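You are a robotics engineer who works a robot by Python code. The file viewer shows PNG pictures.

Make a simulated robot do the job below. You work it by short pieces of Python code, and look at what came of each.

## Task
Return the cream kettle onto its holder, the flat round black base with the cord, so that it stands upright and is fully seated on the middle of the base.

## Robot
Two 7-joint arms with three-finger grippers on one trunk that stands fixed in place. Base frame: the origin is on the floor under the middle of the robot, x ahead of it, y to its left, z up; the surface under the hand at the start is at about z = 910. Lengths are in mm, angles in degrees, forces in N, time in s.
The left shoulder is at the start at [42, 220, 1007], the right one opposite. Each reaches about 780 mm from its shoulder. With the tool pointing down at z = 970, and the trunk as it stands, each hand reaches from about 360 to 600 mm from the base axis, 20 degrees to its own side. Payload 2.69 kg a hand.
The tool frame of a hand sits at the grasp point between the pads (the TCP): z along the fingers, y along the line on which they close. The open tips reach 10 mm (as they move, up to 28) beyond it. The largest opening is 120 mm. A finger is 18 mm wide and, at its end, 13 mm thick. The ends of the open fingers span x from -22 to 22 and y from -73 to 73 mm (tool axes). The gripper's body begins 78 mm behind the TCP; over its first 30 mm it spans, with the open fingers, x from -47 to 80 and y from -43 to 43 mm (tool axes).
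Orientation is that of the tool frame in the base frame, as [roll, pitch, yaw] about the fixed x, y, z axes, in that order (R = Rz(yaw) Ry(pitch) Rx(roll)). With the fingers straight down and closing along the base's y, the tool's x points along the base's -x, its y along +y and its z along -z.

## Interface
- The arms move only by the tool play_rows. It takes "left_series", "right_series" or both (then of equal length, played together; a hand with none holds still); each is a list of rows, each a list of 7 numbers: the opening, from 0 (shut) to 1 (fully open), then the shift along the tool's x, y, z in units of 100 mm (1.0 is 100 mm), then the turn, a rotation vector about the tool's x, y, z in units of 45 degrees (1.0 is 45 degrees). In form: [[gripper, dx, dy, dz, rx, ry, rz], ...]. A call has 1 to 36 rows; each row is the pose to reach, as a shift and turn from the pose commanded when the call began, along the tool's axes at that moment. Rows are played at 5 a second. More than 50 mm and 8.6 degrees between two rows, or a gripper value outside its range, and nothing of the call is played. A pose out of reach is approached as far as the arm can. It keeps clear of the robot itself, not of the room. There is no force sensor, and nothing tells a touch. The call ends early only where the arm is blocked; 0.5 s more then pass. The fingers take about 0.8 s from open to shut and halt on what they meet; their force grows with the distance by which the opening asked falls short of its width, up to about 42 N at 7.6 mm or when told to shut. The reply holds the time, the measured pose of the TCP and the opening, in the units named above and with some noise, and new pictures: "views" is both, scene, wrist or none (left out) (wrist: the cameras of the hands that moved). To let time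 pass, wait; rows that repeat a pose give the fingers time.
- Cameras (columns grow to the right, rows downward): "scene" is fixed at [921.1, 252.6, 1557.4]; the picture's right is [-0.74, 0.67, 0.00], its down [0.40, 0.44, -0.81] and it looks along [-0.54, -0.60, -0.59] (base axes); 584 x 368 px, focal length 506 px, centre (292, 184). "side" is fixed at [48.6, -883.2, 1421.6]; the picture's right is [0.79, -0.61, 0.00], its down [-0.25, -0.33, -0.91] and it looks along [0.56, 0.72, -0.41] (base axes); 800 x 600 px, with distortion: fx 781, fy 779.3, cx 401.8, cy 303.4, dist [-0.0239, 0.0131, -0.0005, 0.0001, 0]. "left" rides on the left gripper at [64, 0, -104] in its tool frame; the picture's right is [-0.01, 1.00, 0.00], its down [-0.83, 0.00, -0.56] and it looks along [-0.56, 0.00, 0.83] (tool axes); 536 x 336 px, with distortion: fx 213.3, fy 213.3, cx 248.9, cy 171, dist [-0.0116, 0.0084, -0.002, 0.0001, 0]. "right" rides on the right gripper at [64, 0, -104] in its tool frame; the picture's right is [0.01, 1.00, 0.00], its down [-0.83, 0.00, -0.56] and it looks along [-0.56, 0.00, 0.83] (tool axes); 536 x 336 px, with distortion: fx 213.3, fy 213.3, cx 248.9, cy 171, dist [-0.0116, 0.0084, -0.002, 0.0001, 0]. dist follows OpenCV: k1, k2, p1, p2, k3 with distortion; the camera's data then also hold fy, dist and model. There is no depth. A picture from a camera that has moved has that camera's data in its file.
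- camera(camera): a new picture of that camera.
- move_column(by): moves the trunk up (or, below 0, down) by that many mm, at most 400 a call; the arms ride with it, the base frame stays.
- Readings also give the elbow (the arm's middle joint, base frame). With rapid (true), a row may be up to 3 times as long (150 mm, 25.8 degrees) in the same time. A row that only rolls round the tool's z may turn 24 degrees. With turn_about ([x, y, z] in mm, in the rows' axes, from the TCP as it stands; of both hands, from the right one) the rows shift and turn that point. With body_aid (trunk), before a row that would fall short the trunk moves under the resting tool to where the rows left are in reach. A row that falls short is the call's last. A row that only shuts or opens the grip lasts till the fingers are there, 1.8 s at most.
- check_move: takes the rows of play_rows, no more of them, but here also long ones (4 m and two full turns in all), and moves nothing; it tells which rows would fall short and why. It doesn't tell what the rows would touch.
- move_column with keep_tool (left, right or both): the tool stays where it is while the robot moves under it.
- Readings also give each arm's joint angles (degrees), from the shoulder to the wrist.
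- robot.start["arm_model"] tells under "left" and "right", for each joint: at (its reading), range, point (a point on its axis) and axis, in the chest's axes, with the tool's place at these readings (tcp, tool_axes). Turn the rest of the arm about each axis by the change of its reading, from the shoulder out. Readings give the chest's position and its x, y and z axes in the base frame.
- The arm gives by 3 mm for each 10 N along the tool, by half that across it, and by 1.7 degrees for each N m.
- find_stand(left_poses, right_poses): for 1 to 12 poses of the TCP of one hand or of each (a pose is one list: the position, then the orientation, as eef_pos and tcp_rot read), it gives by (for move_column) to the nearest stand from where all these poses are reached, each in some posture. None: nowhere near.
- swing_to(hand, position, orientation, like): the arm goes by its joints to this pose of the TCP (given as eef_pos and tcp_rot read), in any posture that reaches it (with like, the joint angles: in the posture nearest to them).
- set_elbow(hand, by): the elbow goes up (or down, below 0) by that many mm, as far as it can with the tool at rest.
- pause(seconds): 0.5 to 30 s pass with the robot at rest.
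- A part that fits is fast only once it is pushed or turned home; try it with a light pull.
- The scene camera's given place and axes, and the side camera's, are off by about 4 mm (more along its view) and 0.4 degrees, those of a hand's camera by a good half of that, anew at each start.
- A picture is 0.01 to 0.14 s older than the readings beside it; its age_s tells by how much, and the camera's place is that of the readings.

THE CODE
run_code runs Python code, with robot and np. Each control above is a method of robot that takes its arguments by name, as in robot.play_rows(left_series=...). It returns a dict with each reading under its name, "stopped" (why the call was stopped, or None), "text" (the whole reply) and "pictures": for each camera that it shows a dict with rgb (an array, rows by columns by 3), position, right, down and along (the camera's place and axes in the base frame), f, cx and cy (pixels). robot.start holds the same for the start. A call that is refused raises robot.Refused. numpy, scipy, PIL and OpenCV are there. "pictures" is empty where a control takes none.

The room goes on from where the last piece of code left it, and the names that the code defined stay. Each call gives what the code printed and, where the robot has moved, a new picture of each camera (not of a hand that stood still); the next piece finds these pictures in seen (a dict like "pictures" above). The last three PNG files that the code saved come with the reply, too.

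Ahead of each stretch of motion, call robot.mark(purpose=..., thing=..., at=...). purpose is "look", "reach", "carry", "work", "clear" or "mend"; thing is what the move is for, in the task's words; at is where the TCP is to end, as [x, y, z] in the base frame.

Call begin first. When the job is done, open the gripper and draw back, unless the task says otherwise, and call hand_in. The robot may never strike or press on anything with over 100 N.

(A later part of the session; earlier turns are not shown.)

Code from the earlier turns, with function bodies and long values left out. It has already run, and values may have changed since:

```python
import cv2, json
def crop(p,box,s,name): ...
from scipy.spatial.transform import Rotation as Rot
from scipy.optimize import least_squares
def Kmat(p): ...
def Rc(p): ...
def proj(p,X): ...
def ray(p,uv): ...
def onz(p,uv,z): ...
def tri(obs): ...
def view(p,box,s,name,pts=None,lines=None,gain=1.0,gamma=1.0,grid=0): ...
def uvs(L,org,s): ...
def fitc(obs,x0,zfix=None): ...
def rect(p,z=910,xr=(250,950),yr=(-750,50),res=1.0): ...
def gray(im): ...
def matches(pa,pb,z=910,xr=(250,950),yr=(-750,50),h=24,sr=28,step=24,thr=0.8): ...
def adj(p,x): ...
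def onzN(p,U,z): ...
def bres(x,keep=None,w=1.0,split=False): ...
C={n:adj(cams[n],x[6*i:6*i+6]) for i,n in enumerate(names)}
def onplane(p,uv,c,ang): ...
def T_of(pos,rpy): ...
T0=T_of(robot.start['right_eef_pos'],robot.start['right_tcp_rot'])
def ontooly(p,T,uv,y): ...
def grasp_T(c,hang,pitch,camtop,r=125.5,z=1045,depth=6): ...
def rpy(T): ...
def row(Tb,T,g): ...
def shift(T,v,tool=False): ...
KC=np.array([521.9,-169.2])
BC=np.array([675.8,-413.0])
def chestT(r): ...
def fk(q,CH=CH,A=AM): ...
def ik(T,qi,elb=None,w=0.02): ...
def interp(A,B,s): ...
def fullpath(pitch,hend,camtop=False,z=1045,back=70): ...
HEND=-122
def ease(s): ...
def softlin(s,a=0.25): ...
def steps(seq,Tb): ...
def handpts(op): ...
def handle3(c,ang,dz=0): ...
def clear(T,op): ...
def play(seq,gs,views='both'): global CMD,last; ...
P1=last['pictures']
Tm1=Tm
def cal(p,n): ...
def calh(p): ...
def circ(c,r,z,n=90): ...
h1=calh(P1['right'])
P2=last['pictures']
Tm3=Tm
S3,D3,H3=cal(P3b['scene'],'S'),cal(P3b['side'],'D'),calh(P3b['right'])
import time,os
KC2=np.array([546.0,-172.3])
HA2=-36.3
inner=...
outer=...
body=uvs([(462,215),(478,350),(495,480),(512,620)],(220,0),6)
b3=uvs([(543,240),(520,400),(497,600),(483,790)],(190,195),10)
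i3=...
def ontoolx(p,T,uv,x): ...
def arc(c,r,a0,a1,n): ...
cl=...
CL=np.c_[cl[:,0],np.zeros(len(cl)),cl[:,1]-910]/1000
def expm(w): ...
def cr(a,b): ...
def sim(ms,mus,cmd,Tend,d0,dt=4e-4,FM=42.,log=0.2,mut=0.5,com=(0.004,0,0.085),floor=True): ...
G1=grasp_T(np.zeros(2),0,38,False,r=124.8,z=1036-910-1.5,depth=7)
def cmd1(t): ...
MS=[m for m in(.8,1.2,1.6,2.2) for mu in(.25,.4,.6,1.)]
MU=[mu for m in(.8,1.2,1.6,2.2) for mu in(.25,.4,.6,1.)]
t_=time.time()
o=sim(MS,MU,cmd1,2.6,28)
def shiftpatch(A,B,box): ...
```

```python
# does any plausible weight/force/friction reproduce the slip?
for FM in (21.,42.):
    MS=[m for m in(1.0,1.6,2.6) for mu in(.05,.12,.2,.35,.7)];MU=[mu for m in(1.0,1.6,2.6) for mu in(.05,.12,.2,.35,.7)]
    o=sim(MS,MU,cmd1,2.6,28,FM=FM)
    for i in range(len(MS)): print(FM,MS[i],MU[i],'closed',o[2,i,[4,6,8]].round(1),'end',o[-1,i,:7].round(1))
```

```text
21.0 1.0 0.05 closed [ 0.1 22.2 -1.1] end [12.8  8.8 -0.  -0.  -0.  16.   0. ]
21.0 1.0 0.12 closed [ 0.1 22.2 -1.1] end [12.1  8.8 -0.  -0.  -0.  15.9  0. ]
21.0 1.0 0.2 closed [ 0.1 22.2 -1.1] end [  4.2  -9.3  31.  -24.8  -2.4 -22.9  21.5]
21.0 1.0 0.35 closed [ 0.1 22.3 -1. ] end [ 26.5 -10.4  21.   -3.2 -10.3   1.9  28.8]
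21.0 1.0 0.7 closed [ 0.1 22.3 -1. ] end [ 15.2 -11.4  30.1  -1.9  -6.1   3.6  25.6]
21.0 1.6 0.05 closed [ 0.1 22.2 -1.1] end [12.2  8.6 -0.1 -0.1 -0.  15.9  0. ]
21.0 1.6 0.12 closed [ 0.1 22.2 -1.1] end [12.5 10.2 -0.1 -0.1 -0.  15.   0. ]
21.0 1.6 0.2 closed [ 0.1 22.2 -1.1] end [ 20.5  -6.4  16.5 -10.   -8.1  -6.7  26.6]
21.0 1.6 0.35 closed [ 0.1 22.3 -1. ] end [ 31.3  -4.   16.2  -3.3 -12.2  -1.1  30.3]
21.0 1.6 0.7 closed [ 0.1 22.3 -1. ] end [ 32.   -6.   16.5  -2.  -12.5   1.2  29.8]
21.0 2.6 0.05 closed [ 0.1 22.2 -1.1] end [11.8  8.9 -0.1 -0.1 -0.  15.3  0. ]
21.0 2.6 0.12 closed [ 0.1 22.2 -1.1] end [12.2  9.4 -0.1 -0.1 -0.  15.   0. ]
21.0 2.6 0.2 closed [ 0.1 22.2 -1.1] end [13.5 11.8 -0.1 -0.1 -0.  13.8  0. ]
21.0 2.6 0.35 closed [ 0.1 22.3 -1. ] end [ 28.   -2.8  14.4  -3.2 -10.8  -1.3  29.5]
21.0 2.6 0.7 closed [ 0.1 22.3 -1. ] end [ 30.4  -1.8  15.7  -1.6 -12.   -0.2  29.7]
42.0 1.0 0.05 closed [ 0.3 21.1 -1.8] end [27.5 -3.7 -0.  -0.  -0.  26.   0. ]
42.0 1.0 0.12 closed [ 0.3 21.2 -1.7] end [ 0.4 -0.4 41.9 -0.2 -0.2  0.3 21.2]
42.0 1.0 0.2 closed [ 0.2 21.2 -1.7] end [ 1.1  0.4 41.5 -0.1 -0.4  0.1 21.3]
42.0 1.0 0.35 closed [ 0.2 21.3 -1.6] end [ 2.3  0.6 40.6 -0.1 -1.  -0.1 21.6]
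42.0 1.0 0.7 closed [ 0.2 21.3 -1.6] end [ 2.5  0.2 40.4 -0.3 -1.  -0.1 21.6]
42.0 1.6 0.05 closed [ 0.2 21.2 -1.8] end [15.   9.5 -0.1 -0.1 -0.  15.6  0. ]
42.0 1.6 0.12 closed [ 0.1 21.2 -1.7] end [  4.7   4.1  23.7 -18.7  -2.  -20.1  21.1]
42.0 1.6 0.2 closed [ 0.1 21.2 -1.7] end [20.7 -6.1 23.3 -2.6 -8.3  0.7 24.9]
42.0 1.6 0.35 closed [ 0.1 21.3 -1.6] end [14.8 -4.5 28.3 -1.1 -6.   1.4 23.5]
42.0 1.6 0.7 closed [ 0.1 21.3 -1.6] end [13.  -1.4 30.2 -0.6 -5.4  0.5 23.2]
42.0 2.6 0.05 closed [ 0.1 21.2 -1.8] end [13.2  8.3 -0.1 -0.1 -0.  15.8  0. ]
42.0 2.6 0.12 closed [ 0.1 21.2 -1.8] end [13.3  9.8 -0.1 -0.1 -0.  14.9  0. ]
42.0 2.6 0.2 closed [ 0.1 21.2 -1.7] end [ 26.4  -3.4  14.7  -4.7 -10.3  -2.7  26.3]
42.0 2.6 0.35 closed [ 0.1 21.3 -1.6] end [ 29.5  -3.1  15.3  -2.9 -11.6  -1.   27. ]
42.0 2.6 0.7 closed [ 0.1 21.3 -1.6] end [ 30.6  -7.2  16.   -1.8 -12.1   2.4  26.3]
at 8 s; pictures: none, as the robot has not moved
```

```python
def forkT(c,hang,u,v,phi,pitch=-5,depth=1,z0=0):
    # phi: roll about the horizontal across the handle's plane (finger pair up), pitch>0: fingers down
    h=np.array([np.cos(np.radians(hang)),np.sin(np.radians(hang)),0]); f=np.array([-h[1],h[0],0]);up=np.array([0,0,1.])
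    R0=np.c_[-up,-h,f]
    R=Rot.from_rotvec(-h*np.radians(pitch)).as_matrix()@Rot.from_rotvec(f*np.radians(phi)).as_matrix()@R0
    T=np.eye(4);T[:3,:3]=R;T[:3,3]=np.r_[c[:2],v+z0]+h*u-R[:,2]*depth;return T
print(forkT(np.zeros(2),0,120,1040,45).round(2))
def gaps2d(u,v,phi,d):
    s,c=np.sin(np.radians(phi)),np.cos(np.radians(phi));X=np.array([-s,-c]);Y=np.array([-c,s])
    def dist(x,y): return np.linalg.norm(cl-(np.array([u,v])+x*X+y*Y),axis=1).min()-11
    pb=np.array([u,v])+21.5*X+(d/2+12.5)*Y
    return np.array([dist(-21.5,d/2),dist(-21.5,d/2+12.5),dist(8.5,-d/2),pb[0]-np.interp(pb[1],[960,1002,1043,1074],[76.6,72.2,66.5,61.6])])
SEAT={}
for phi in (35,40,45,50):
    s=least_squares(lambda x:gaps2d(x[0],x[1],phi,x[2])[:3],[120,1036,22/np.cos(np.radians(phi))+30*np.tan(np.radians(phi))]);SEAT[phi]=s.x;print(phi,s.x.round(1),gaps2d(s.x[0],s.x[1],phi,s.x[2]).round(1))
def mkcmd(phi,sq=3.0,pitch=-5,carry=True):
    u,v,d=SEAT[phi];K2=np.array([0,0.]);dl=Rot.from_euler('z',-HA2,degrees=True).apply(np.r_[BC-KC2,0])[:2]
    ts=np.arange(0,7.01,0.02);Ts=[]
    for t in ts:
        a=ease(np.clip((t-0.5)/1.6,0,1));b=ease(np.clip((t-2.3)/3.6,0,1));rr=ease(np.clip((t-0.4)/0.6,0,1))
        Ts.append(forkT(dl*b,(HEND-HA2)*b,u,v-910-1+45*a,phi+3*rr,pitch))
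    def cmd(t):
        i=min(int(t/0.02),len(ts)-2);s=t/0.02-i;return Ts[i]*(1-s)+Ts[i+1]*s,d-sq
    return cmd,d+1
MS=[m for m in(1.0,1.6,2.6) for mu in(.05,.12,.2,.35,.7)];MU=[mu for m in(1.0,1.6,2.6) for mu in(.05,.12,.2,.35,.7)]
cm,d0=mkcmd(45)
for FM in (21.,42.):
    o=sim(MS,MU,cm,6.6,d0,FM=FM)
    for i in range(len(MS)):
        Rk=Rot.from_rotvec(o[-1,i,3:6],degrees=True);tl=np.degrees(np.arccos(Rk.as_matrix()[2,2]))
        print(FM,MS[i],MU[i],'closed',o[1,i,[4,6,8]].round(1),'lifted',o[10,i,:7].round(1),'end',o[-1,i,:3].round(0),'tilt',tl.round(1),'yaw',o[-1,i,5].round(0))
print(Rot.from_euler('z',-HA2,degrees=True).apply(np.r_[BC-KC2,0]),HEND-HA2)
```

```text
[[  -0.71   -0.71    0.    120.  ]
 [   0.06   -0.06    1.     -1.  ]
 [  -0.7     0.7     0.09 1039.91]
 [   0.      0.      0.      1.  ]]
35 [ 119.8 1039.1   54.1] [-0.   0.  -0.   8.8]
40 [ 119.9 1035.2   60.2] [-0.   0.   0.   7.4]
45 [ 120.  1030.5   67.8] [-0.  -0.  -0.   6.3]
50 [ 120.2 1024.8   77.6] [-0.  -0.  -0.   5.4]
21.0 1.0 0.05 closed [ 0.  65.4 -0.6] lifted [-0.2 -7.  41.7 11.1  0.3 12.8 65.7] end [32. 25. -0.] tilt 180.0 yaw -0.0
21.0 1.0 0.12 closed [ 0.  65.5 -0.6] lifted [-1.9  1.  43.8  0.2  0.9 -0.3 66.4] end [ 254. -115.   44.] tilt 1.7 yaw -90.0
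21.0 1.0 0.2 closed [ 0.  65.5 -0.6] lifted [-1.5  0.4 44.4  0.2  0.7 -0.1 66.4] end [ 253. -115.   44.] tilt 1.6 yaw -90.0
21.0 1.0 0.35 closed [-0.  65.6 -0.5] lifted [-1.7  0.8 44.9  0.2  0.7 -0.3 66.1] end [ 253. -115.   45.] tilt 1.7 yaw -90.0
21.0 1.0 0.7 closed [-0.  65.8 -0.4] lifted [-1.7  0.6 45.   0.1  0.7 -0.2 66.1] end [ 254. -115.   45.] tilt 1.6 yaw -90.0
21.0 1.6 0.05 closed [ 0.  65.4 -0.6] lifted [ 12.2 -15.6  33.8  26.9  -4.4  32.   65. ] end [140. -93.  -0.] tilt 0.0 yaw -171.0
21.0 1.6 0.12 closed [ 0.  65.5 -0.6] lifted [ 1.6  0.8 39.4  0.2 -0.7 -0.3 66.5] end [ 247. -174.   19.] tilt 14.7 yaw -109.0
21.0 1.6 0.2 closed [-0.  65.5 -0.6] lifted [ 2.2  0.2 39.1  0.2 -1.  -0.  67. ] end [ 258. -119.   39.] tilt 2.2 yaw -93.0
21.0 1.6 0.35 closed [-0.  65.6 -0.5] lifted [ 2.1  0.4 40.1  0.2 -1.1 -0.1 66.5] end [ 259. -120.   39.] tilt 2.6 yaw -93.0
21.0 1.6 0.7 closed [-0.  65.8 -0.4] lifted [ 2.   0.7 40.3  0.2 -1.  -0.3 66.4] end [ 258. -119.   40.] tilt 2.6 yaw -93.0
21.0 2.6 0.05 closed [ 0.  65.4 -0.6] lifted [  6.1 -16.4  33.2  27.4  -1.4  30.   65.3] end [105. -74.  -0.] tilt 0.0 yaw -121.0
21.0 2.6 0.12 closed [ 0.  65.5 -0.6] lifted [ 7.2  0.2 32.5  0.2 -3.3 -0.1 66.5] end [ 202. -160.   -0.] tilt 0.0 yaw -90.0
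21.0 2.6 0.2 closed [ 0.  65.5 -0.6] lifted [ 7.2  0.2 32.5  0.2 -3.3 -0.1 66.5] end [ 246. -164.   19.] tilt 15.0 yaw -110.0
21.0 2.6 0.35 closed [-0.  65.6 -0.5] lifted [ 8.5  0.3 32.3  0.2 -3.9 -0.1 67.3] end [ 269. -127.   32.] tilt 5.2 yaw -99.0
21.0 2.6 0.7 closed [-0.  65.8 -0.4] lifted [ 8.1  0.1 32.9  0.1 -3.8 -0.1 66.9] end [ 270. -127.   31.] tilt 5.3 yaw -100.0
42.0 1.0 0.05 closed [ 0.  65.4 -0.6] lifted [-0.2 -7.  41.7 11.1  0.3 12.8 65.7] end [32. 25. -0.] tilt 180.0 yaw -0.0
42.0 1.0 0.12 closed [ 0.  65.5 -0.6] lifted [-1.9  1.  43.8  0.2  0.9 -0.3 66.4] end [ 254. -115.   44.] tilt 1.7 yaw -90.0
42.0 1.0 0.2 closed [ 0.  65.5 -0.6] lifted [-1.5  0.4 44.4  0.2  0.7 -0.1 66.4] end [ 253. -115.   44.] tilt 1.6 yaw -90.0
42.0 1.0 0.35 closed [-0.  65.6 -0.5] lifted [-1.7  0.8 44.9  0.2  0.7 -0.3 66.1] end [ 253. -115.   45.] tilt 1.7 yaw -90.0
42.0 1.0 0.7 closed [-0.  65.8 -0.4] lifted [-1.7  0.6 45.   0.1  0.7 -0.2 66.1] end [ 254. -115.   45.] tilt 1.6 yaw -90.0
42.0 1.6 0.05 closed [ 0.  65.4 -0.6] lifted [ 12.2 -15.6  33.8  26.9  -4.4  32.   65. ] end [140. -93.  -0.] tilt 0.0 yaw -171.0
42.0 1.6 0.12 closed [ 0.  65.5 -0.6] lifted [ 1.6  0.8 39.4  0.2 -0.7 -0.3 66.5] end [ 247. -174.   19.] tilt 14.7 yaw -109.0
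42.0 1.6 0.2 closed [-0.  65.5 -0.6] lifted [ 2.2  0.2 39.1  0.2 -1.  -0.  67. ] end [ 258. -119.   39.] tilt 2.2 yaw -93.0
42.0 1.6 0.35 closed [-0.  65.6 -0.5] lifted [ 2.1  0.4 40.1  0.2 -1.1 -0.1 66.5] end [ 259. -120.   39.] tilt 2.6 yaw -93.0
42.0 1.6 0.7 closed [-0.  65.8 -0.4] lifted [ 2.   0.7 40.3  0.2 -1.  -0.3 66.4] end [ 258. -119.   40.] tilt 2.6 yaw -93.0
42.0 2.6 0.05 closed [ 0.  65.4 -0.6] lifted [  6.1 -16.4  33.2  27.4  -1.4  30.   65.3] end [105. -74.  -0.] tilt 0.0 yaw -121.0
42.0 2.6 0.12 closed [ 0.  65.5 -0.6] lifted [ 7.2  0.2 32.5  0.2 -3.3 -0.1 66.5] end [ 202. -160.   -0.] tilt 0.0 yaw -90.0
42.0 2.6 0.2 closed [ 0.  65.5 -0.6] lifted [ 7.2  0.2 32.5  0.2 -3.3 -0.1 66.5] end [ 246. -164.   19.] tilt 15.0 yaw -110.0
42.0 2.6 0.35 closed [-0.  65.6 -0.5] lifted [ 8.5  0.3 32.3  0.2 -3.9 -0.1 67.3] end [ 269. -127.   32.] tilt 5.2 yaw -99.0
42.0 2.6 0.7 closed [-0.  65.8 -0.4] lifted [ 8.1  0.1 32.9  0.1 -3.8 -0.1 66.9] end [ 270. -127.   31.] tilt 5.3 yaw -100.0
[ 247.10706317 -117.14362693    0.        ] -85.7
at 8 s; pictures: none, as the robot has not moved
```

```python
def boxl(x,y,z,T,n=14):
    L=[]
    for a in x:
        for b in y: L.append(np.linspace((a,b,z[0]),(a,b,z[1]),n))
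    for a in x:
        for c in z: L.append(np.linspace((a,y[0],c),(a,y[1],c),n))
    for b in y:
        for c in z: L.append(np.linspace((x[0],b,c),(x[1],b,c),n))
    return np.vstack(L)@T[:3,:3].T+T[:3,3]
TL=T_of(robot.start['left_eef_pos'],robot.start['left_tcp_rot'])
view(C['D'],(205,130,415,395),4,'a.png',gamma=0.6,grid=20,lines=[boxl((-28,28),(-43,43),(-78,-130),T0),boxl((-9,9),(-73,-60),(-36,10),T0,6),boxl((-22,22),(73,60),(-36,10),T0,6),np.array([[64,0,-104.]])@T0[:3,:3].T+T0[:3,3]])
view(C['S'],(450,40,570,205),7,'b.png',gamma=0.6,grid=20,lines=[boxl((-28,28),(-43,43),(-78,-130),TL),boxl((-9,9),(-73,-60),(-36,10),TL,6),boxl((-22,22),(73,60),(-36,10),TL,6)])
view(cal(P1['scene'],'S'),(195,60,285,195),8,'c.png',gamma=0.7,grid=20)
```

```text
at 8 s; pictures: a.png, b.png, c.png
```

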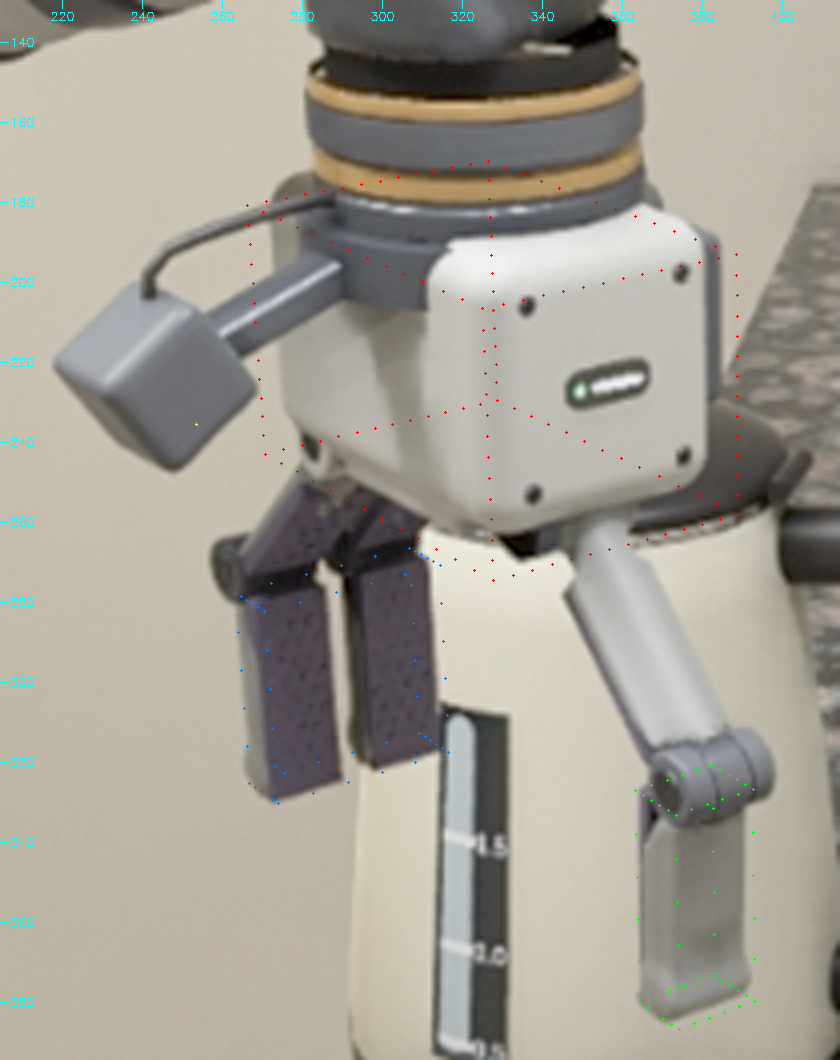

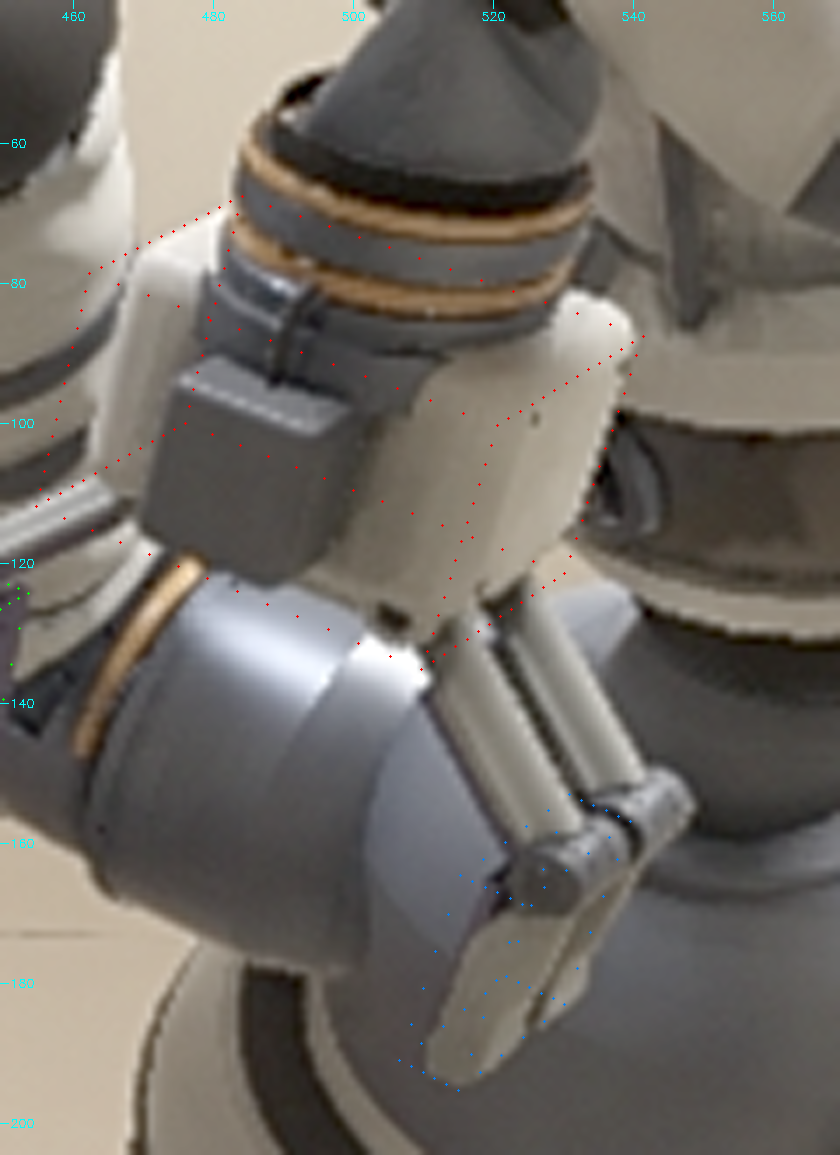

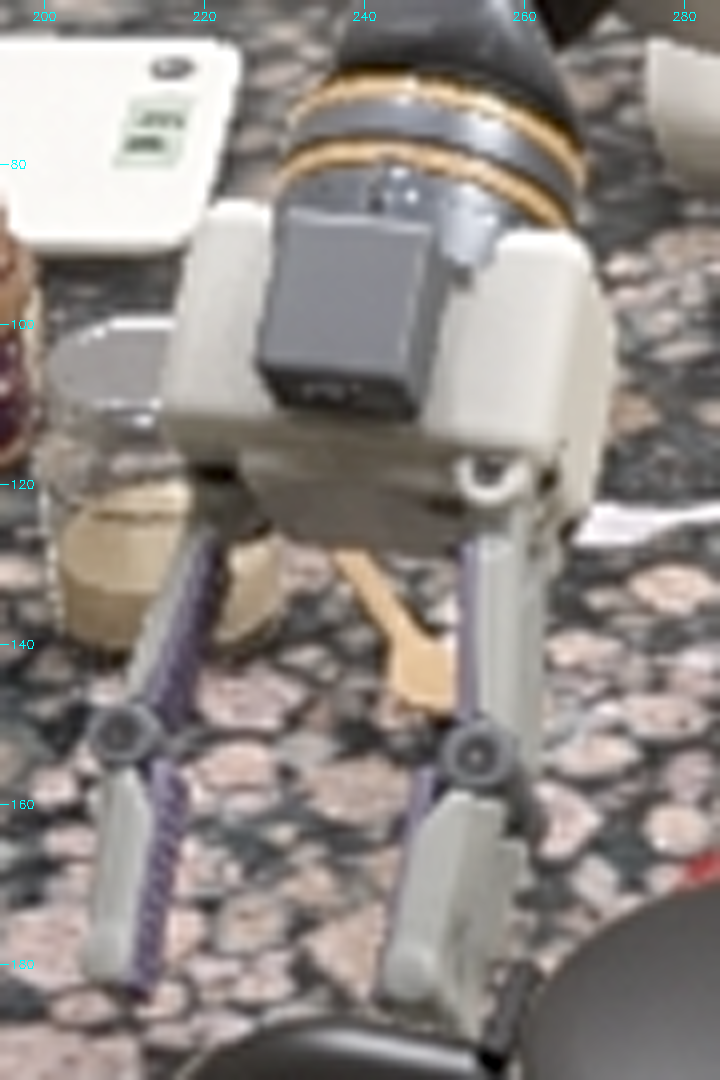

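```python
view(C['R'],(20,120,170,290),7,'a.png',gamma=0.7,grid=10)
view(h1,(120,110,230,280),7,'b.png',gamma=0.55,grid=10)
view(h1,(270,95,400,280),6,'c.png',gamma=0.55,grid=10)
```

```text
at 8 s; pictures: a.png, b.png, c.png
```

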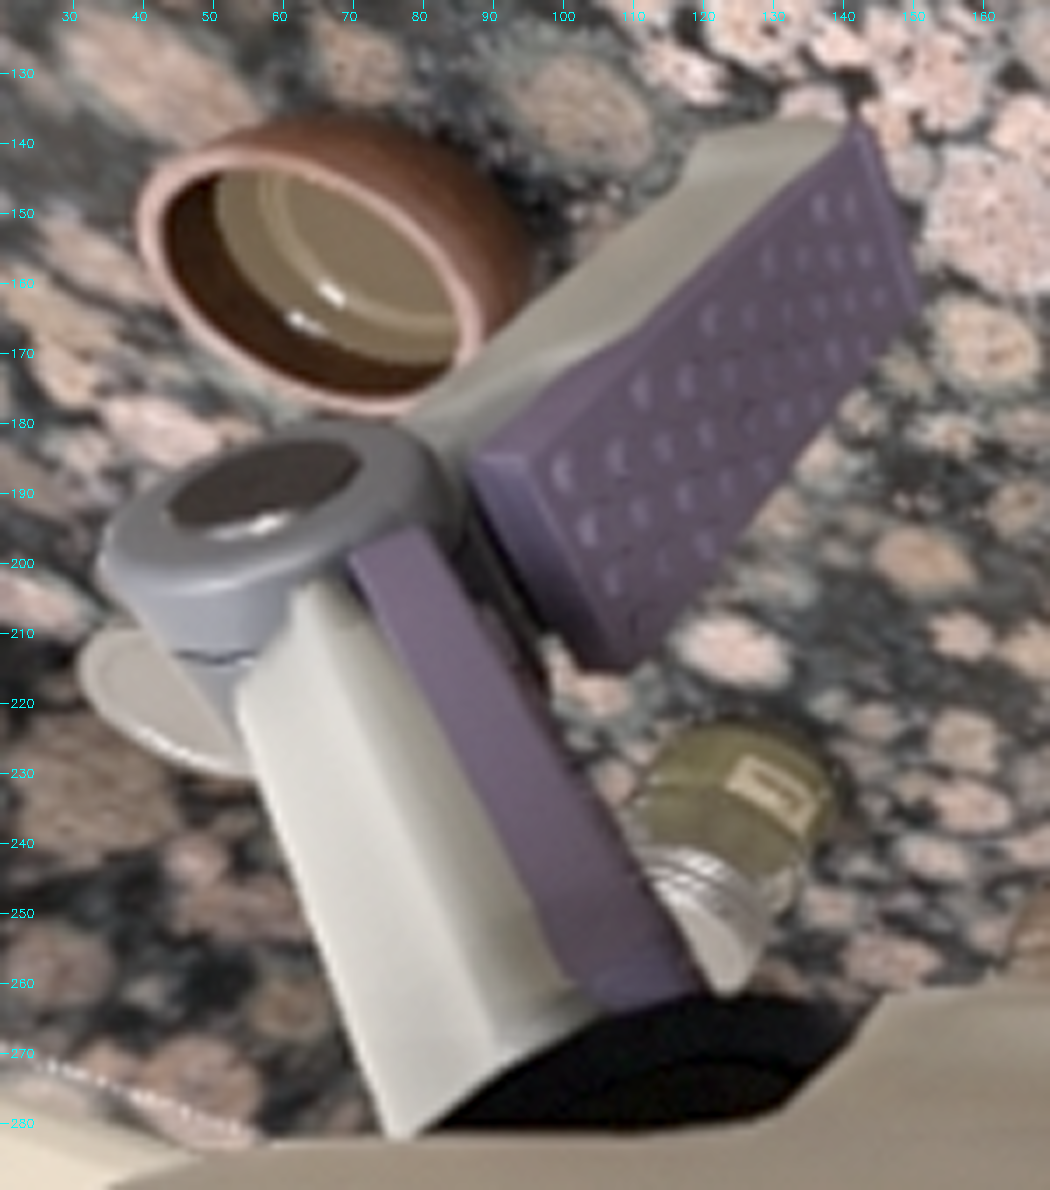

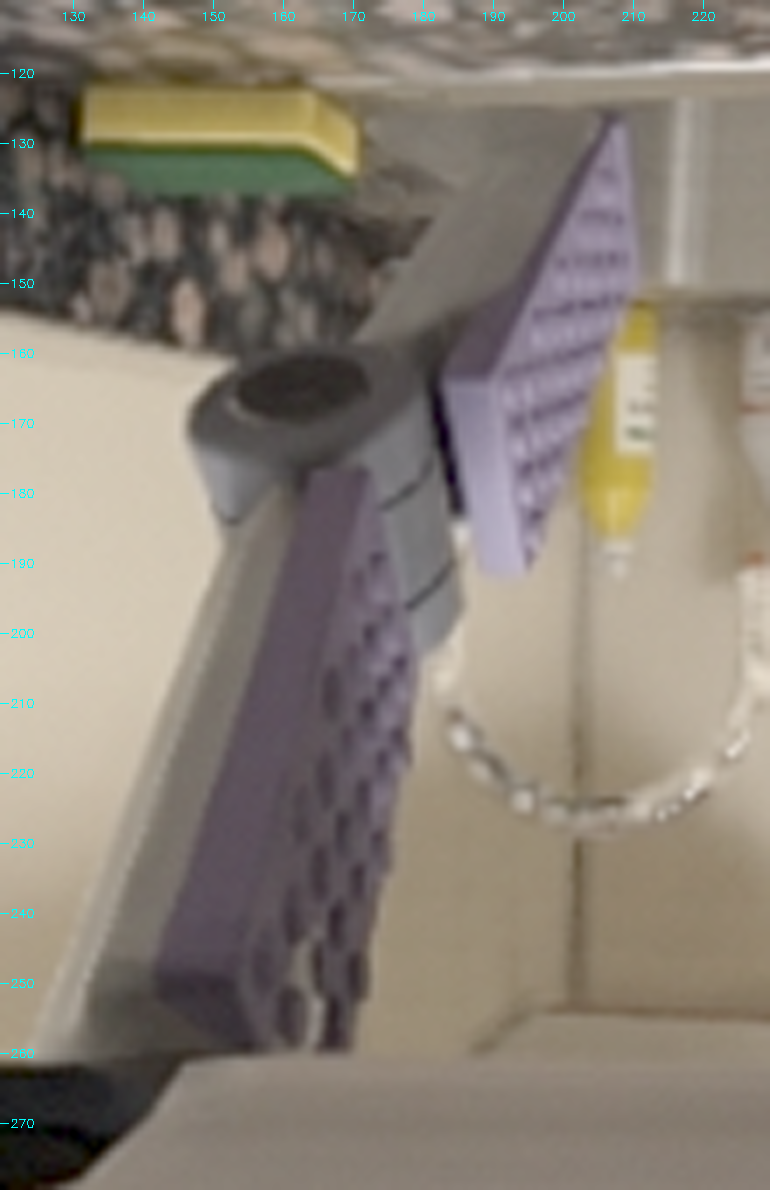

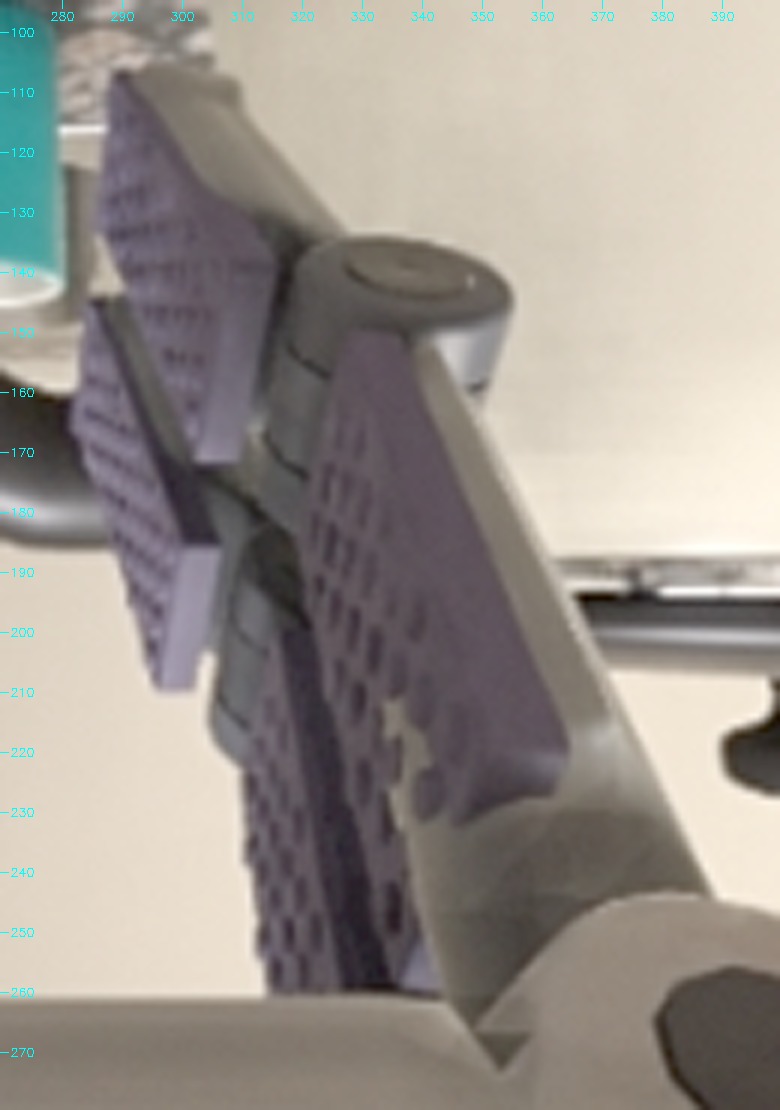

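```python
print('open')
for nm,u,x in [('tip',(868,122),8),('pad rear face',(520,457),8),('pad rear back',(472,455),8),('knuckle c',(265,482),11),('prox start face',(420,530),8),('prox start back',(350,555),8),('prox end face',(678,945),8),('prox end back',(565,975),8)]:
    print(nm,ontoolx(C['R'],T0,uvs([u],(20,120),7)[0],x))
print('d50 single')
for nm,u,x in [('tip',(620,115),8),('pad rear face',(490,378),8),('pad rear back',(445,376),8),('knuckle c',(303,386),11),('knuckle out',(188,425),11),('prox start face',(365,468),8),('prox start back',(307,470),8),('prox end face',(235,975),8),('prox end back',(157,970),8),('link back',(30,1050),6)]:
    print(nm,ontoolx(h1,Tm1,uvs([u],(120,110),7)[0],x))
print('d50 pair')
for nm,u,x in [('tip',(113,72),21),('pad rear face',(232,262),21),('pad rear back',(280,260),21),('knuckle c',(405,268),24),('knuckle out',(514,300),24),('prox start face',(345,333),21),('prox start back',(405,337),21),('prox end face',(480,760),21),('prox end back',(570,750),21),('link back',(715,895),20),('boss c',(775,1020),24)]:
    print(nm,ontoolx(h1,Tm1,uvs([u],(270,95),6)[0],x))
```

```text
open
tip [  8.  -61.6  13. ]
pad rear face [  8.  -63.  -34.6]
pad rear back [  8.  -66.  -34.4]
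knuckle c [ 11.  -72.1 -40.9]
prox start face [  8.  -64.5 -41.4]
prox start back [  8.  -66.9 -43.5]
prox end face [  8.  -36.4 -67.7]
prox end back [  8.  -40.3 -69.1]
d50 single
tip [  8.  -26.6  29.4]
pad rear face [  8. -28. -19.]
pad rear back [  8.  -31.2 -18.8]
knuckle c [ 11.  -38.5 -25. ]
knuckle out [ 11.  -44.2 -29.7]
prox start face [  8.  -33.5 -30. ]
prox start back [  8.  -37.1 -30.3]
prox end face [  8.  -27.7 -67.8]
prox end back [  8.  -31.2 -67.6]
link back [  6.  -36.1 -70.2]
d50 pair
tip [21.  26.7 30.6]
pad rear face [ 21.   28.5 -17.4]
pad rear back [ 21.   32.4 -17. ]
knuckle c [ 24.   38.7 -24.8]
knuckle out [ 24.   44.4 -29.8]
prox start face [ 21.   33.8 -28.9]
prox start back [ 21.   37.8 -29.5]
prox end face [ 21.   27.7 -68.6]
prox end back [ 21.   31.9 -68. ]
link back [ 20.  35. -75.]
boss c [ 24.   31.1 -83. ]
at 8 s; pictures: none, as the robot has not moved
```

```python
YB,ZB,LK=.031,-.083,.058
FX=np.array([0,.013,-.013]);FS=np.array([-1.,1,1])
def boxes(h):
    # centres (B,7,3), axes (B,7,3,3; columns), half sizes (7,3)
    B=len(h);s=(h+.013-YB)/LK;c=np.sqrt(1-s*s);zk=ZB+LK*c
    cen=np.zeros((B,7,3));A=np.tile(np.eye(3),(B,7,1,1))
    cen[:,:3,0]=FX;cen[:,:3,1]=FS*(h[:,None]+.0065);cen[:,:3,2]=(zk+.0065+.0235)[:,None]
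    cen[:,3:6,0]=FX;cen[:,3:6,1]=FS*(YB+.5*(LK+.006)*s[:,None]);cen[:,3:6,2]=(ZB+.5*(LK+.006)*c)[:,None]
    A[:,3:6,1,1]=c[:,None];A[:,3:6,2,2]=c[:,None];A[:,3:6,1,2]=FS*s[:,None];A[:,3:6,2,1]=-FS*s[:,None]
    cen[:,6]=[0,0,-.078-.026]
    return cen,A,s,c
HSZ=np.array([[.0085,.0065,.0235]]*3+[[.0087,.0065,(LK+.006)/2]]*3+[[.023,.043,.026]])
SG=np.array([[a,b,c] for a in(-1,1) for b in(-1,1) for c in(-1,-.5,0,.5,1)])
def rbody(zmm): return np.interp(zmm,[925,960,1002,1043,1074,1102],[79.5,76.6,72.2,66.5,62.5,61])
def statgap(T,d,c=np.zeros(2),ang=0,dz=0):
    cen,A,s,cc=boxes(np.array([d/2e3]));cen=cen[0]*1e3;A=A[0]
    H=np.c_[c[0]+cl[:,0]*np.cos(np.radians(ang)),c[1]+cl[:,0]*np.sin(np.radians(ang)),cl[:,1]+dz];P=(H-T[:3,3])@T[:3,:3];gh=[];gb=[]
    for k in range(7):
        L=(P-cen[k])@A[k];gh.append(np.linalg.norm(L-np.clip(L,-HSZ[k]*1e3,HSZ[k]*1e3),axis=1).min()-11)
        W=((SG*HSZ[k]*1e3)@A[k].T+cen[k])@T[:3,:3].T+T[:3,3];gb.append((np.hypot(*(W[:,:2]-c).T)-rbody(W[:,2]-dz)).min())
    zk=(ZB+LK*cc[0])*1e3
    ex=np.array([[x,d/2+13+7*np.cos(a),zk+7*np.sin(a)] for x in(-24.5,24.5) for a in np.linspace(-1.5,1.5,7)]+[[x,y,z] for x,z in((75,-96),(54,-110),(86,-114)) for y in(-14,14)])
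    W=ex@T[:3,:3].T+T[:3,3];e=np.hypot(*(W[:,:2]-c).T)-rbody(W[:,2]-dz)
    return np.array(gh),np.r_[gb,e[:14].min(),e[14:].min()]
def sim2(ms,mus,cmd,Tend,d0,dt=4e-4,FM=42.,log=0.2,mut=0.5,com=(0.004,0,0.085)):
    B=len(ms);ms=np.array(ms,float);mus=np.array(mus,float);com=np.array(com)
    I=ms[:,None]*np.array([.0048,.0055,.0038]);x=np.tile(com,(B,1));R=np.tile(np.eye(3),(B,1,1));v=np.zeros((B,3));w=np.zeros((B,3))
    a=np.linspace(0,2*np.pi,12,endpoint=False);GP=np.c_[.077*np.cos(a),.077*np.sin(a),0*a]-com;gsb=np.zeros((B,12,3))
    HP=CL-com;e=np.zeros((B,3));ev=np.zeros((B,3));th=np.zeros((B,3));thv=np.zeros((B,3));h=np.full(B,d0/2e3);hv=np.zeros(B)
    sb=np.zeros((B,14,3));out=[];Tp=cmd(0)[0];bi=np.arange(B)[:,None];k14=np.arange(14)[None];k7=k14%7
    Kt=np.array([6700,6700,3300.]);hcm=d0/2e3;sgn=np.tile(np.r_[FS,FS,0],2);isd=np.tile(np.arange(7)<3,2)
    for n in range(int(Tend/dt)):
        t=n*dt;Tc,dc=cmd(t);vc=(Tc[:3,3]-Tp[:3,3])/1e3/dt;dR=Tc[:3,:3]@Tp[:3,:3].T;dR=(dR-dR.T)/2;wc=np.array([dR[2,1],dR[0,2],dR[1,0]])/dt;Tp=Tc
        hcm+=np.clip(dc/2e3-hcm,-.075*dt,.075*dt)
        Rh=expm(th)@Tc[:3,:3];ph=Tc[:3,3]/1e3+e
        Rrel=np.swapaxes(Rh,1,2)@R;xo=np.einsum('bji,bj->bi',Rh,x-ph);P=HP@np.swapaxes(Rrel,1,2)+xo[:,None]
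        cen,A,s_,c_=boxes(h)
        L=(P[:,None]-cen[:,:,None])@A;Q=np.clip(L,-HSZ[:,None],HSZ[:,None]);Dv=L-Q;ds=np.sqrt((Dv**2).sum(-1))+1e-9
        up=L[...,0]>0;d2=np.concatenate([np.where(up,ds,1),np.where(up,1,ds)],1);j=d2.argmin(-1);A14=A[bi,k7]
        dist=d2[bi,k14,j];nrm=(A14@(Dv[bi,k7,j]/ds[bi,k7,j][...,None])[...,None])[...,0];cp=(A14@Q[bi,k7,j][...,None])[...,0]+cen[bi,k7];pen=.011-dist
        J=np.zeros((B,14,3));J[...,1]=np.where(isd,sgn,sgn*(cp[...,2]-ZB)/(LK*c_[:,None]));J[...,2]=np.where(isd,-(s_/c_)[:,None],-np.abs(sgn)*(sgn*cp[...,1]-YB)/(LK*c_[:,None]))
        vk=np.einsum('bji,bj->bi',Rh,v-vc-ev);wk=np.einsum('bji,bj->bi',Rh,w);wh=np.einsum('bji,bj->bi',Rh,wc+thv)
        vr=vk[:,None]+cr(wk[:,None],cp-xo[:,None])-cr(wh[:,None],cp)-J*hv[:,None,None]
        vn=(vr*nrm).sum(-1);Nn=np.where(pen>0,np.maximum(3e4*pen-25*vn,0),0);vt=vr-vn[...,None]*nrm
        sb+=vt*dt;sb-=(sb*nrm).sum(-1)[...,None]*nrm;ft=-2e4*sb-15*vt;lim=mus[:,None]*Nn
        ft*=np.minimum(1,lim/(np.linalg.norm(ft,axis=-1)+1e-9))[...,None];sb*=np.minimum(1,lim/(2e4*np.linalg.norm(sb,axis=-1)+1e-9))[...,None]
        F=Nn[...,None]*nrm+ft;Fw=np.einsum('bij,bj->bi',Rh,F.sum(1));Mk=np.einsum('bij,bj->bi',Rh,cr(cp-xo[:,None],F).sum(1));Mh=-np.einsum('bij,bj->bi',Rh,cr(cp,F).sum(1))
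        Fg=-(F*J).sum((1,2))
        g=GP@np.swapaxes(R,1,2);gv=v[:,None]+cr(w[:,None],g);gp=-(x[:,None,2]+g[...,2]);Ng=np.where(gp>0,np.maximum(1.5e4*gp-15*gv[...,2],0),0)
        gv[...,2]=0;gsb+=gv*dt;fg=-1e4*gsb-8*gv;lim=mut*Ng;fg*=np.minimum(1,lim/(np.linalg.norm(fg,axis=-1)+1e-9))[...,None];gsb*=np.minimum(1,lim/(1e4*np.linalg.norm(gsb,axis=-1)+1e-9))[...,None];fg[...,2]=Ng
        v+=dt*((Fw+fg.sum(1))/ms[:,None]+[0,0,-9.81]);Mb=np.einsum('bji,bj->bi',R,Mk+cr(g,fg).sum(1));w+=dt*np.einsum('bij,bj->bi',R,Mb/I)
        x+=v*dt;R=expm(w*dt)@R
        ev+=dt*(-Fw-(e@Tc[:3,:3]*Kt)@Tc[:3,:3].T-220*ev)/3;e+=ev*dt;thv+=dt*(Mh-33.7*th-1.5*thv)/.02;th+=thv*dt
        hv+=dt*(Fg-2*np.clip(5500*2*(h-hcm)+(FM if dc<=0 and hcm<1e-3 else 0),-FM,FM)-200*hv)/1.0;h=np.clip(h+hv*dt,0,.06);hv=np.where(h<=0,np.maximum(hv,0),hv)
        if (n+1)%int(round(log/dt))==0:
            out.append(np.c_[(x-R@com)*1e3,np.degrees(Rot.from_matrix(R).as_rotvec()),h*2e3,np.degrees(th),e*1e3,Ng.sum(1)])
    return np.array(out)
# seats
Z=np.zeros(2)
for d,dep in ((0,-66.5),(12,-66.5),(12,-55),(0,-50),(45,-28.5),(50,-28.5),(55,-29)):
    best=None
    for v in np.arange(1050,1020,-0.5):
        s=least_squares(lambda x:statgap(forkT(Z,0,x[0],v,x[1],0,dep),d)[0][[3,5]],[121,30]);
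        T=forkT(Z,0,s.x[0],v,s.x[1],0,dep);g=statgap(T,d)
        if int(v*2)%8==0 and 1026<v<1050: print(d,dep,v,s.x.round(1),g[0].round(1),g[1].round(0))
```

```text
0 -66.5 1048.0 [120.8  15.4] [34.1 34.4 34.1  0.  10.7 -0.   0.5] [60. 44. 54. 63. 13. 23.  7. 34. 18.]
0 -66.5 1044.0 [121.7  18.1] [34.1 34.4 34.1  0.  10.  -0.   0.5] [60. 44. 54. 63. 13. 25.  7. 33. 15.]
0 -66.5 1040.0 [122.2  19.3] [34.1 34.3 34.1  0.   9.6  0.   0.5] [60. 43. 54. 63. 13. 25.  7. 33. 14.]
0 -66.5 1036.0 [122.5  19.5] [34.1 34.3 34.1  0.   9.6  0.   0.5] [59. 43. 54. 62. 13. 25.  7. 33. 14.]
0 -66.5 1032.0 [122.7  19.5] [34.1 34.3 34.1  0.   9.6 -0.   0.5] [59. 42. 54. 62. 13. 24.  6. 32. 14.]
0 -66.5 1028.0 [122.9  19.5] [34.1 34.3 34.1  0.   9.6  0.   0.5] [59. 42. 54. 62. 12. 24.  6. 32. 13.]
12 -66.5 1048.0 [119.5  19. ] [35.7 37.3 35.8  0.  14.3  0.   0.5] [64. 38. 49. 66. 12. 23.  5. 27. 13.]
12 -66.5 1044.0 [120.8  22.7] [35.7 37.1 35.7  0.  13.   0.   0.5] [64. 38. 50. 66. 12. 25.  6. 27. 10.]
12 -66.5 1040.0 [121.5  24.5] [35.7 36.9 35.7  0.  12.3 -0.   0.5] [64. 38. 51. 66. 12. 26.  6. 27.  8.]
12 -66.5 1036.0 [121.9  25.1] [35.7 36.9 35.7  0.  12.1  0.   0.5] [63. 37. 51. 65. 12. 26.  6. 27.  8.]
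12 -66.5 1032.0 [122.1  25.1] [35.7 36.9 35.7 -0.  12.1  0.   0.5] [63. 37. 50. 65. 12. 26.  6. 27.  8.]
12 -66.5 1028.0 [122.4  25.1] [35.7 36.9 35.7 -0.  12.1 -0.   0.5] [63. 37. 50. 65. 12. 26.  6. 26.  7.]
12 -55 1048.0 [120.8  15.2] [24.2 25.8 24.3 -0.  11.  -0.  12. ] [62. 35. 45. 66. 16. 26.  9. 25. 22.]
12 -55 1044.0 [121.7  17.9] [24.2 25.7 24.3  0.  10.2  0.  12. ] [62. 35. 46. 66. 16. 27. 10. 25. 20.]
12 -55 1040.0 [122.2  19.2] [24.2 25.6 24.2  0.   9.8 -0.  12. ] [62. 35. 46. 66. 15. 27. 10. 25. 19.]
12 -55 1036.0 [122.5  19.4] [24.2 25.6 24.2 -0.   9.8  0.  12. ] [61. 34. 46. 65. 15. 27.  9. 25. 18.]
12 -55 1032.0 [122.7  19.4] [24.2 25.6 24.2  0.   9.8 -0.  12. ] [61. 34. 45. 65. 15. 27.  9. 24. 18.]
12 -55 1028.0 [123.   19.4] [24.2 25.6 24.2  0.   9.8 -0.  12. ] [61. 34. 45. 65. 14. 26.  9. 24. 18.]
0 -50 1048.0 [123.3   1.7] [17.6 17.7 17.6 -0.   3.  -0.  17. ] [59. 45. 49. 64. 22. 27. 16. 36. 41.]
0 -50 1044.0 [123.8   3.2] [17.6 17.7 17.6 -0.   2.9  0.  17. ] [59. 44. 49. 63. 22. 27. 15. 35. 40.]
0 -50 1040.0 [124.    3.4] [17.6 17.7 17.6  0.   2.8  0.  17. ] [59. 44. 49. 63. 21. 26. 15. 35. 39.]
0 -50 1036.0 [124.3   3.4] [17.6 17.7 17.6  0.   2.8  0.  17. ] [58. 43. 48. 63. 21. 26. 14. 34. 39.]
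0 -50 1032.0 [124.5   3.5] [17.6 17.7 17.6  0.   2.8  0.  17. ] [58. 43. 48. 62. 21. 26. 14. 34. 39.]
0 -50 1028.0 [124.7   3.4] [17.6 17.7 17.6  0.   2.8  0.  17. ] [58. 43. 48. 62. 20. 25. 14. 34. 39.]
45 -28.5 1048.0 [110.6  14.3] [ 0.1 26.9  5.2  0.  25.   0.  38.5] [63.  4. 14. 68. -3.  7. 13. -4. 29.]
45 -28.5 1044.0 [113.   21.3] [ 0.2 24.2  5.8  0.  24.   0.  38.5] [63.  5. 18. 67. -1. 12. 14. -3. 25.]
45 -28.5 1040.0 [116.4  29.8] [ 0.5 20.3  6.3 -0.  22.3  0.  38.5] [63.  9. 24. 67.  3. 19. 17.  1. 21.]
45 -28.5 1036.0 [120.1  37.9] [ 0.8 15.7  1.4  0.  18.3  0.  38.5] [63. 13. 31. 66.  8. 26. 21.  5. 18.]
45 -28.5 1032.0 [120.8  38.9] [ 0.8 15.1  0.9  0.  17.6 -0.  38.5] [62. 13. 32. 66.  8. 27. 21.  5. 18.]
45 -28.5 1028.0 [121.1  39.1] [ 0.8 15.   0.8  0.  17.5  0.  38.5] [62. 13. 32. 66.  8. 27. 21.  5. 18.]
50 -28.5 1048.0 [108.   13.1] [-0.  28.1  4.9 -0.  25.2 -0.  38.5] [63. -1.  8. 68. -8.  2. 11. -9. 28.]
50 -28.5 1044.0 [110.3  19.6] [ 0.1 27.9  5.5  0.  24.3  0.  38.5] [63.  1. 12. 67. -6.  6. 12. -8. 24.]
50 -28.5 1040.0 [113.4  27.1] [ 0.3 25.6  6.1  0.  22.9  0.  38.5] [63.  3. 18. 67. -3. 12. 14. -5. 20.]
50 -28.5 1036.0 [117.6  36.3] [ 0.6 20.1  4.8  0.  20.6  0.  38.5] [63.  8. 26. 66.  3. 21. 19.  0. 17.]
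50 -28.5 1032.0 [120.3  41.6] [ 0.8 16.5  1.1  0.  18.9  0.  38.5] [62. 11. 31. 66.  6. 26. 22.  4. 16.]
50 -28.5 1028.0 [120.8  42.1] [ 0.8 16.2  0.8  0.  18.4  0.  38.5] [62. 12. 31. 65.  7. 26. 22.  4. 16.]
55 -29 1048.0 [105.6  12.2] [ 0.2 28.1  4.9  0.  25.5 -0.  38. ] [ 63.  -5.   3.  67. -13.  -4.   9. -14.  27.]
55 -29 1044.0 [107.7  18.2] [ 0.3 28.   5.4  0.  24.5  0.  38. ] [ 63.  -4.   7.  66. -11.   0.  10. -12.  23.]
55 -29 1040.0 [110.5  25. ] [ 0.4 27.4  5.9  0.  23.2  0.  38. ] [ 63.  -2.  12.  66.  -8.   6.  12. -10.  19.]
55 -29 1036.0 [114.2  32.8] [ 0.7 26.   6.6  0.  21.5 -0.  38. ] [63.  2. 19. 65. -4. 13. 15. -6. 17.]
55 -29 1032.0 [119.1  42.3] [ 1.  19.2  2.9  0.  19.   0.  38. ] [63.  9. 29. 65.  4. 24. 21.  1. 15.]
55 -29 1028.0 [120.5  44.7] [ 1.1 17.4  1.2  0.  19.3 -0.  38. ] [62. 10. 31. 65.  6. 26. 22.  3. 14.]
at 8 s; pictures: none, as the robot has not moved
```

```python
def mkcmd2(u,v,phi,dep,d,pitch=0,comp=3):
    dl=Rot.from_euler('z',-HA2,degrees=True).apply(np.r_[BC-KC2,0])[:2]
    ts=np.arange(0,7.01,0.02);Ts=[]
    for t in ts:
        a=ease(np.clip((t-0.5)/1.6,0,1));b=ease(np.clip((t-2.3)/3.6,0,1));rr=ease(np.clip((t-0.4)/0.6,0,1))
        Ts.append(forkT(dl*b,(HEND-HA2)*b,u,v-910+45*a,phi+comp*rr,pitch,dep))
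    def cmd(t):
        i=min(int(t/0.02),len(ts)-2);s=t/0.02-i;return Ts[i]*(1-s)+Ts[i+1]*s,d
    return cmd
MS=[m for m in(1.0,1.6,2.6) for mu in(.02,.06,.12,.35)];MU=[mu for m in(1.0,1.6,2.6) for mu in(.02,.06,.12,.35)]
for nm,cm,d0 in (('ring',mkcmd2(122,1042,19,-65.5,0),12),('recess',mkcmd2(120.3,1032,41.6,-29.5,48),52)):
    t_=time.time();o=sim2(MS,MU,cm,6.6,d0);print(nm,time.time()-t_)
    for i in range(len(MS)):
        Rk=Rot.from_rotvec(o[-1,i,3:6],degrees=True);tl=np.degrees(np.arccos(Rk.as_matrix()[2,2]))
        print(MS[i],MU[i],'closed',o[1,i,[4,6,8]].round(1),'lifted',o[10,i,:7].round(1),'end',o[-1,i,:3].round(0),'tilt',tl.round(1),'yaw',o[-1,i,5].round(0))
```

```text
ring 15.534116744995117
1.0 0.02 closed [ 0.  0. -0.] lifted [ 63.1 -86.8  35.6  28.5  13.9  90.9   0. ] end [ 183. -153.   43.] tilt 34.6 yaw -9.0
1.0 0.06 closed [ 0.   0.  -0.1] lifted [ 3.6 -4.3 38.1  1.  -1.2  2.3  0. ] end [ 222. -126.   37.] tilt 2.0 yaw -73.0
1.0 0.12 closed [ 0.   0.  -0.1] lifted [ 3.6 -1.6 38.3  1.1 -1.3  1.1  0. ] end [ 255. -122.   39.] tilt 2.5 yaw -89.0
1.0 0.35 closed [ 0.   0.  -0.3] lifted [ 2.3 -3.2 40.2  0.3 -0.8  1.3  0. ] end [ 257. -121.   41.] tilt 1.7 yaw -91.0
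1.6 0.02 closed [ 0.   0.  -0.1] lifted [ 57.  -71.4  28.6  24.3   0.5  73.9   0. ] end [ 186. -151.   40.] tilt 31.8 yaw -13.0
1.6 0.06 closed [ 0.   0.  -0.2] lifted [  8.9 -12.6  30.9   1.7  -3.    7.1   0. ] end [ 231. -129.   31.] tilt 4.2 yaw -76.0
1.6 0.12 closed [ 0.   0.  -0.2] lifted [ 9.6 -4.2 31.3  1.7 -3.7  3.1  0. ] end [ 248. -128.   32.] tilt 4.9 yaw -84.0
1.6 0.35 closed [ 0.   0.  -0.3] lifted [ 8.3  0.2 33.2  0.9 -3.2  0.4  0. ] end [ 262. -127.   36.] tilt 4.2 yaw -92.0
2.6 0.02 closed [ 0.   0.  -0.2] lifted [ 20.2 -14.5  21.4   3.6  -7.5  10.7   0. ] end [ 234. -139.   21.] tilt 8.3 yaw -75.0
2.6 0.06 closed [ 0.   0.  -0.2] lifted [17.4 -5.7 21.5  2.7 -6.4  5.1  0. ] end [ 235. -139.   21.] tilt 8.4 yaw -76.0
2.6 0.12 closed [ 0.   0.  -0.2] lifted [17.4 -5.5 21.5  2.6 -6.4  5.   0. ] end [ 230. -142.   20.] tilt 9.1 yaw -74.0
2.6 0.35 closed [ 0.   0.  -0.3] lifted [17.6 -2.9 22.7  2.2 -6.8  3.4  0. ] end [ 266. -137.   27.] tilt 8.2 yaw -94.0
recess 13.860493659973145
1.0 0.02 closed [ 0.  48.5 -0.5] lifted [ 18.1 -36.5  30.3  17.8  -3.7  34.1  48.9] end [ 196. -149.   28.] tilt 14.8 yaw -45.0
1.0 0.06 closed [ 0.  48.5 -0.5] lifted [-1.5 -5.1 43.   0.2  0.9  3.3 49.1] end [ 254. -115.   43.] tilt 0.7 yaw -88.0
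1.0 0.12 closed [ 0.  48.5 -0.5] lifted [-1.1  2.1 43.2  0.3  0.6 -0.4 49.5] end [ 268. -117.   43.] tilt 0.7 yaw -95.0
1.0 0.35 closed [ 0.  48.7 -0.4] lifted [-1.2 -1.3 44.3  0.2  0.6  0.8 49.2] end [ 252. -117.   44.] tilt 1.4 yaw -89.0
1.6 0.02 closed [ 0.  48.5 -0.5] lifted [ 62.9 -79.7  29.6  20.1  -9.3  61.9  48.4] end [ 183. -174.   26.] tilt 20.5 yaw -30.0
1.6 0.06 closed [ 0.  48.5 -0.5] lifted [ 44.9 -70.4  23.4  11.2  -5.5  49.1  49.8] end [ 197. -154.   22.] tilt 15.4 yaw -43.0
1.6 0.12 closed [ 0.  48.5 -0.5] lifted [ 2.3  0.1 38.3  0.5 -0.9  0.7 49.6] end [ 261. -120.   38.] tilt 1.9 yaw -93.0
1.6 0.35 closed [ 0.  48.7 -0.5] lifted [ 3.1 -0.3 38.8  0.4 -1.4  0.6 49.8] end [ 264. -121.   38.] tilt 2.5 yaw -95.0
2.6 0.02 closed [ 0.  48.5 -0.5] lifted [ 21.4 -33.3  24.5  18.3  -5.7  33.9  49.5] end [ 188. -165.   18.] tilt 13.9 yaw -39.0
2.6 0.06 closed [ 0.  48.5 -0.5] lifted [ 28.  -42.6  22.1  16.5  -6.3  37.8  49.8] end [ 189. -164.   19.] tilt 14.3 yaw -40.0
2.6 0.12 closed [ 0.  48.5 -0.5] lifted [ 9.9 -5.5 30.1  1.3 -4.2  4.8 50.4] end [ 261. -138.   29.] tilt 23.3 yaw -124.0
2.6 0.35 closed [ 0.  48.7 -0.5] lifted [ 9.9  0.8 30.6  0.8 -4.3  0.6 50.6] end [ 274. -129.   31.] tilt 5.1 yaw -100.0
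at 8 s; pictures: none, as the robot has not moved
```

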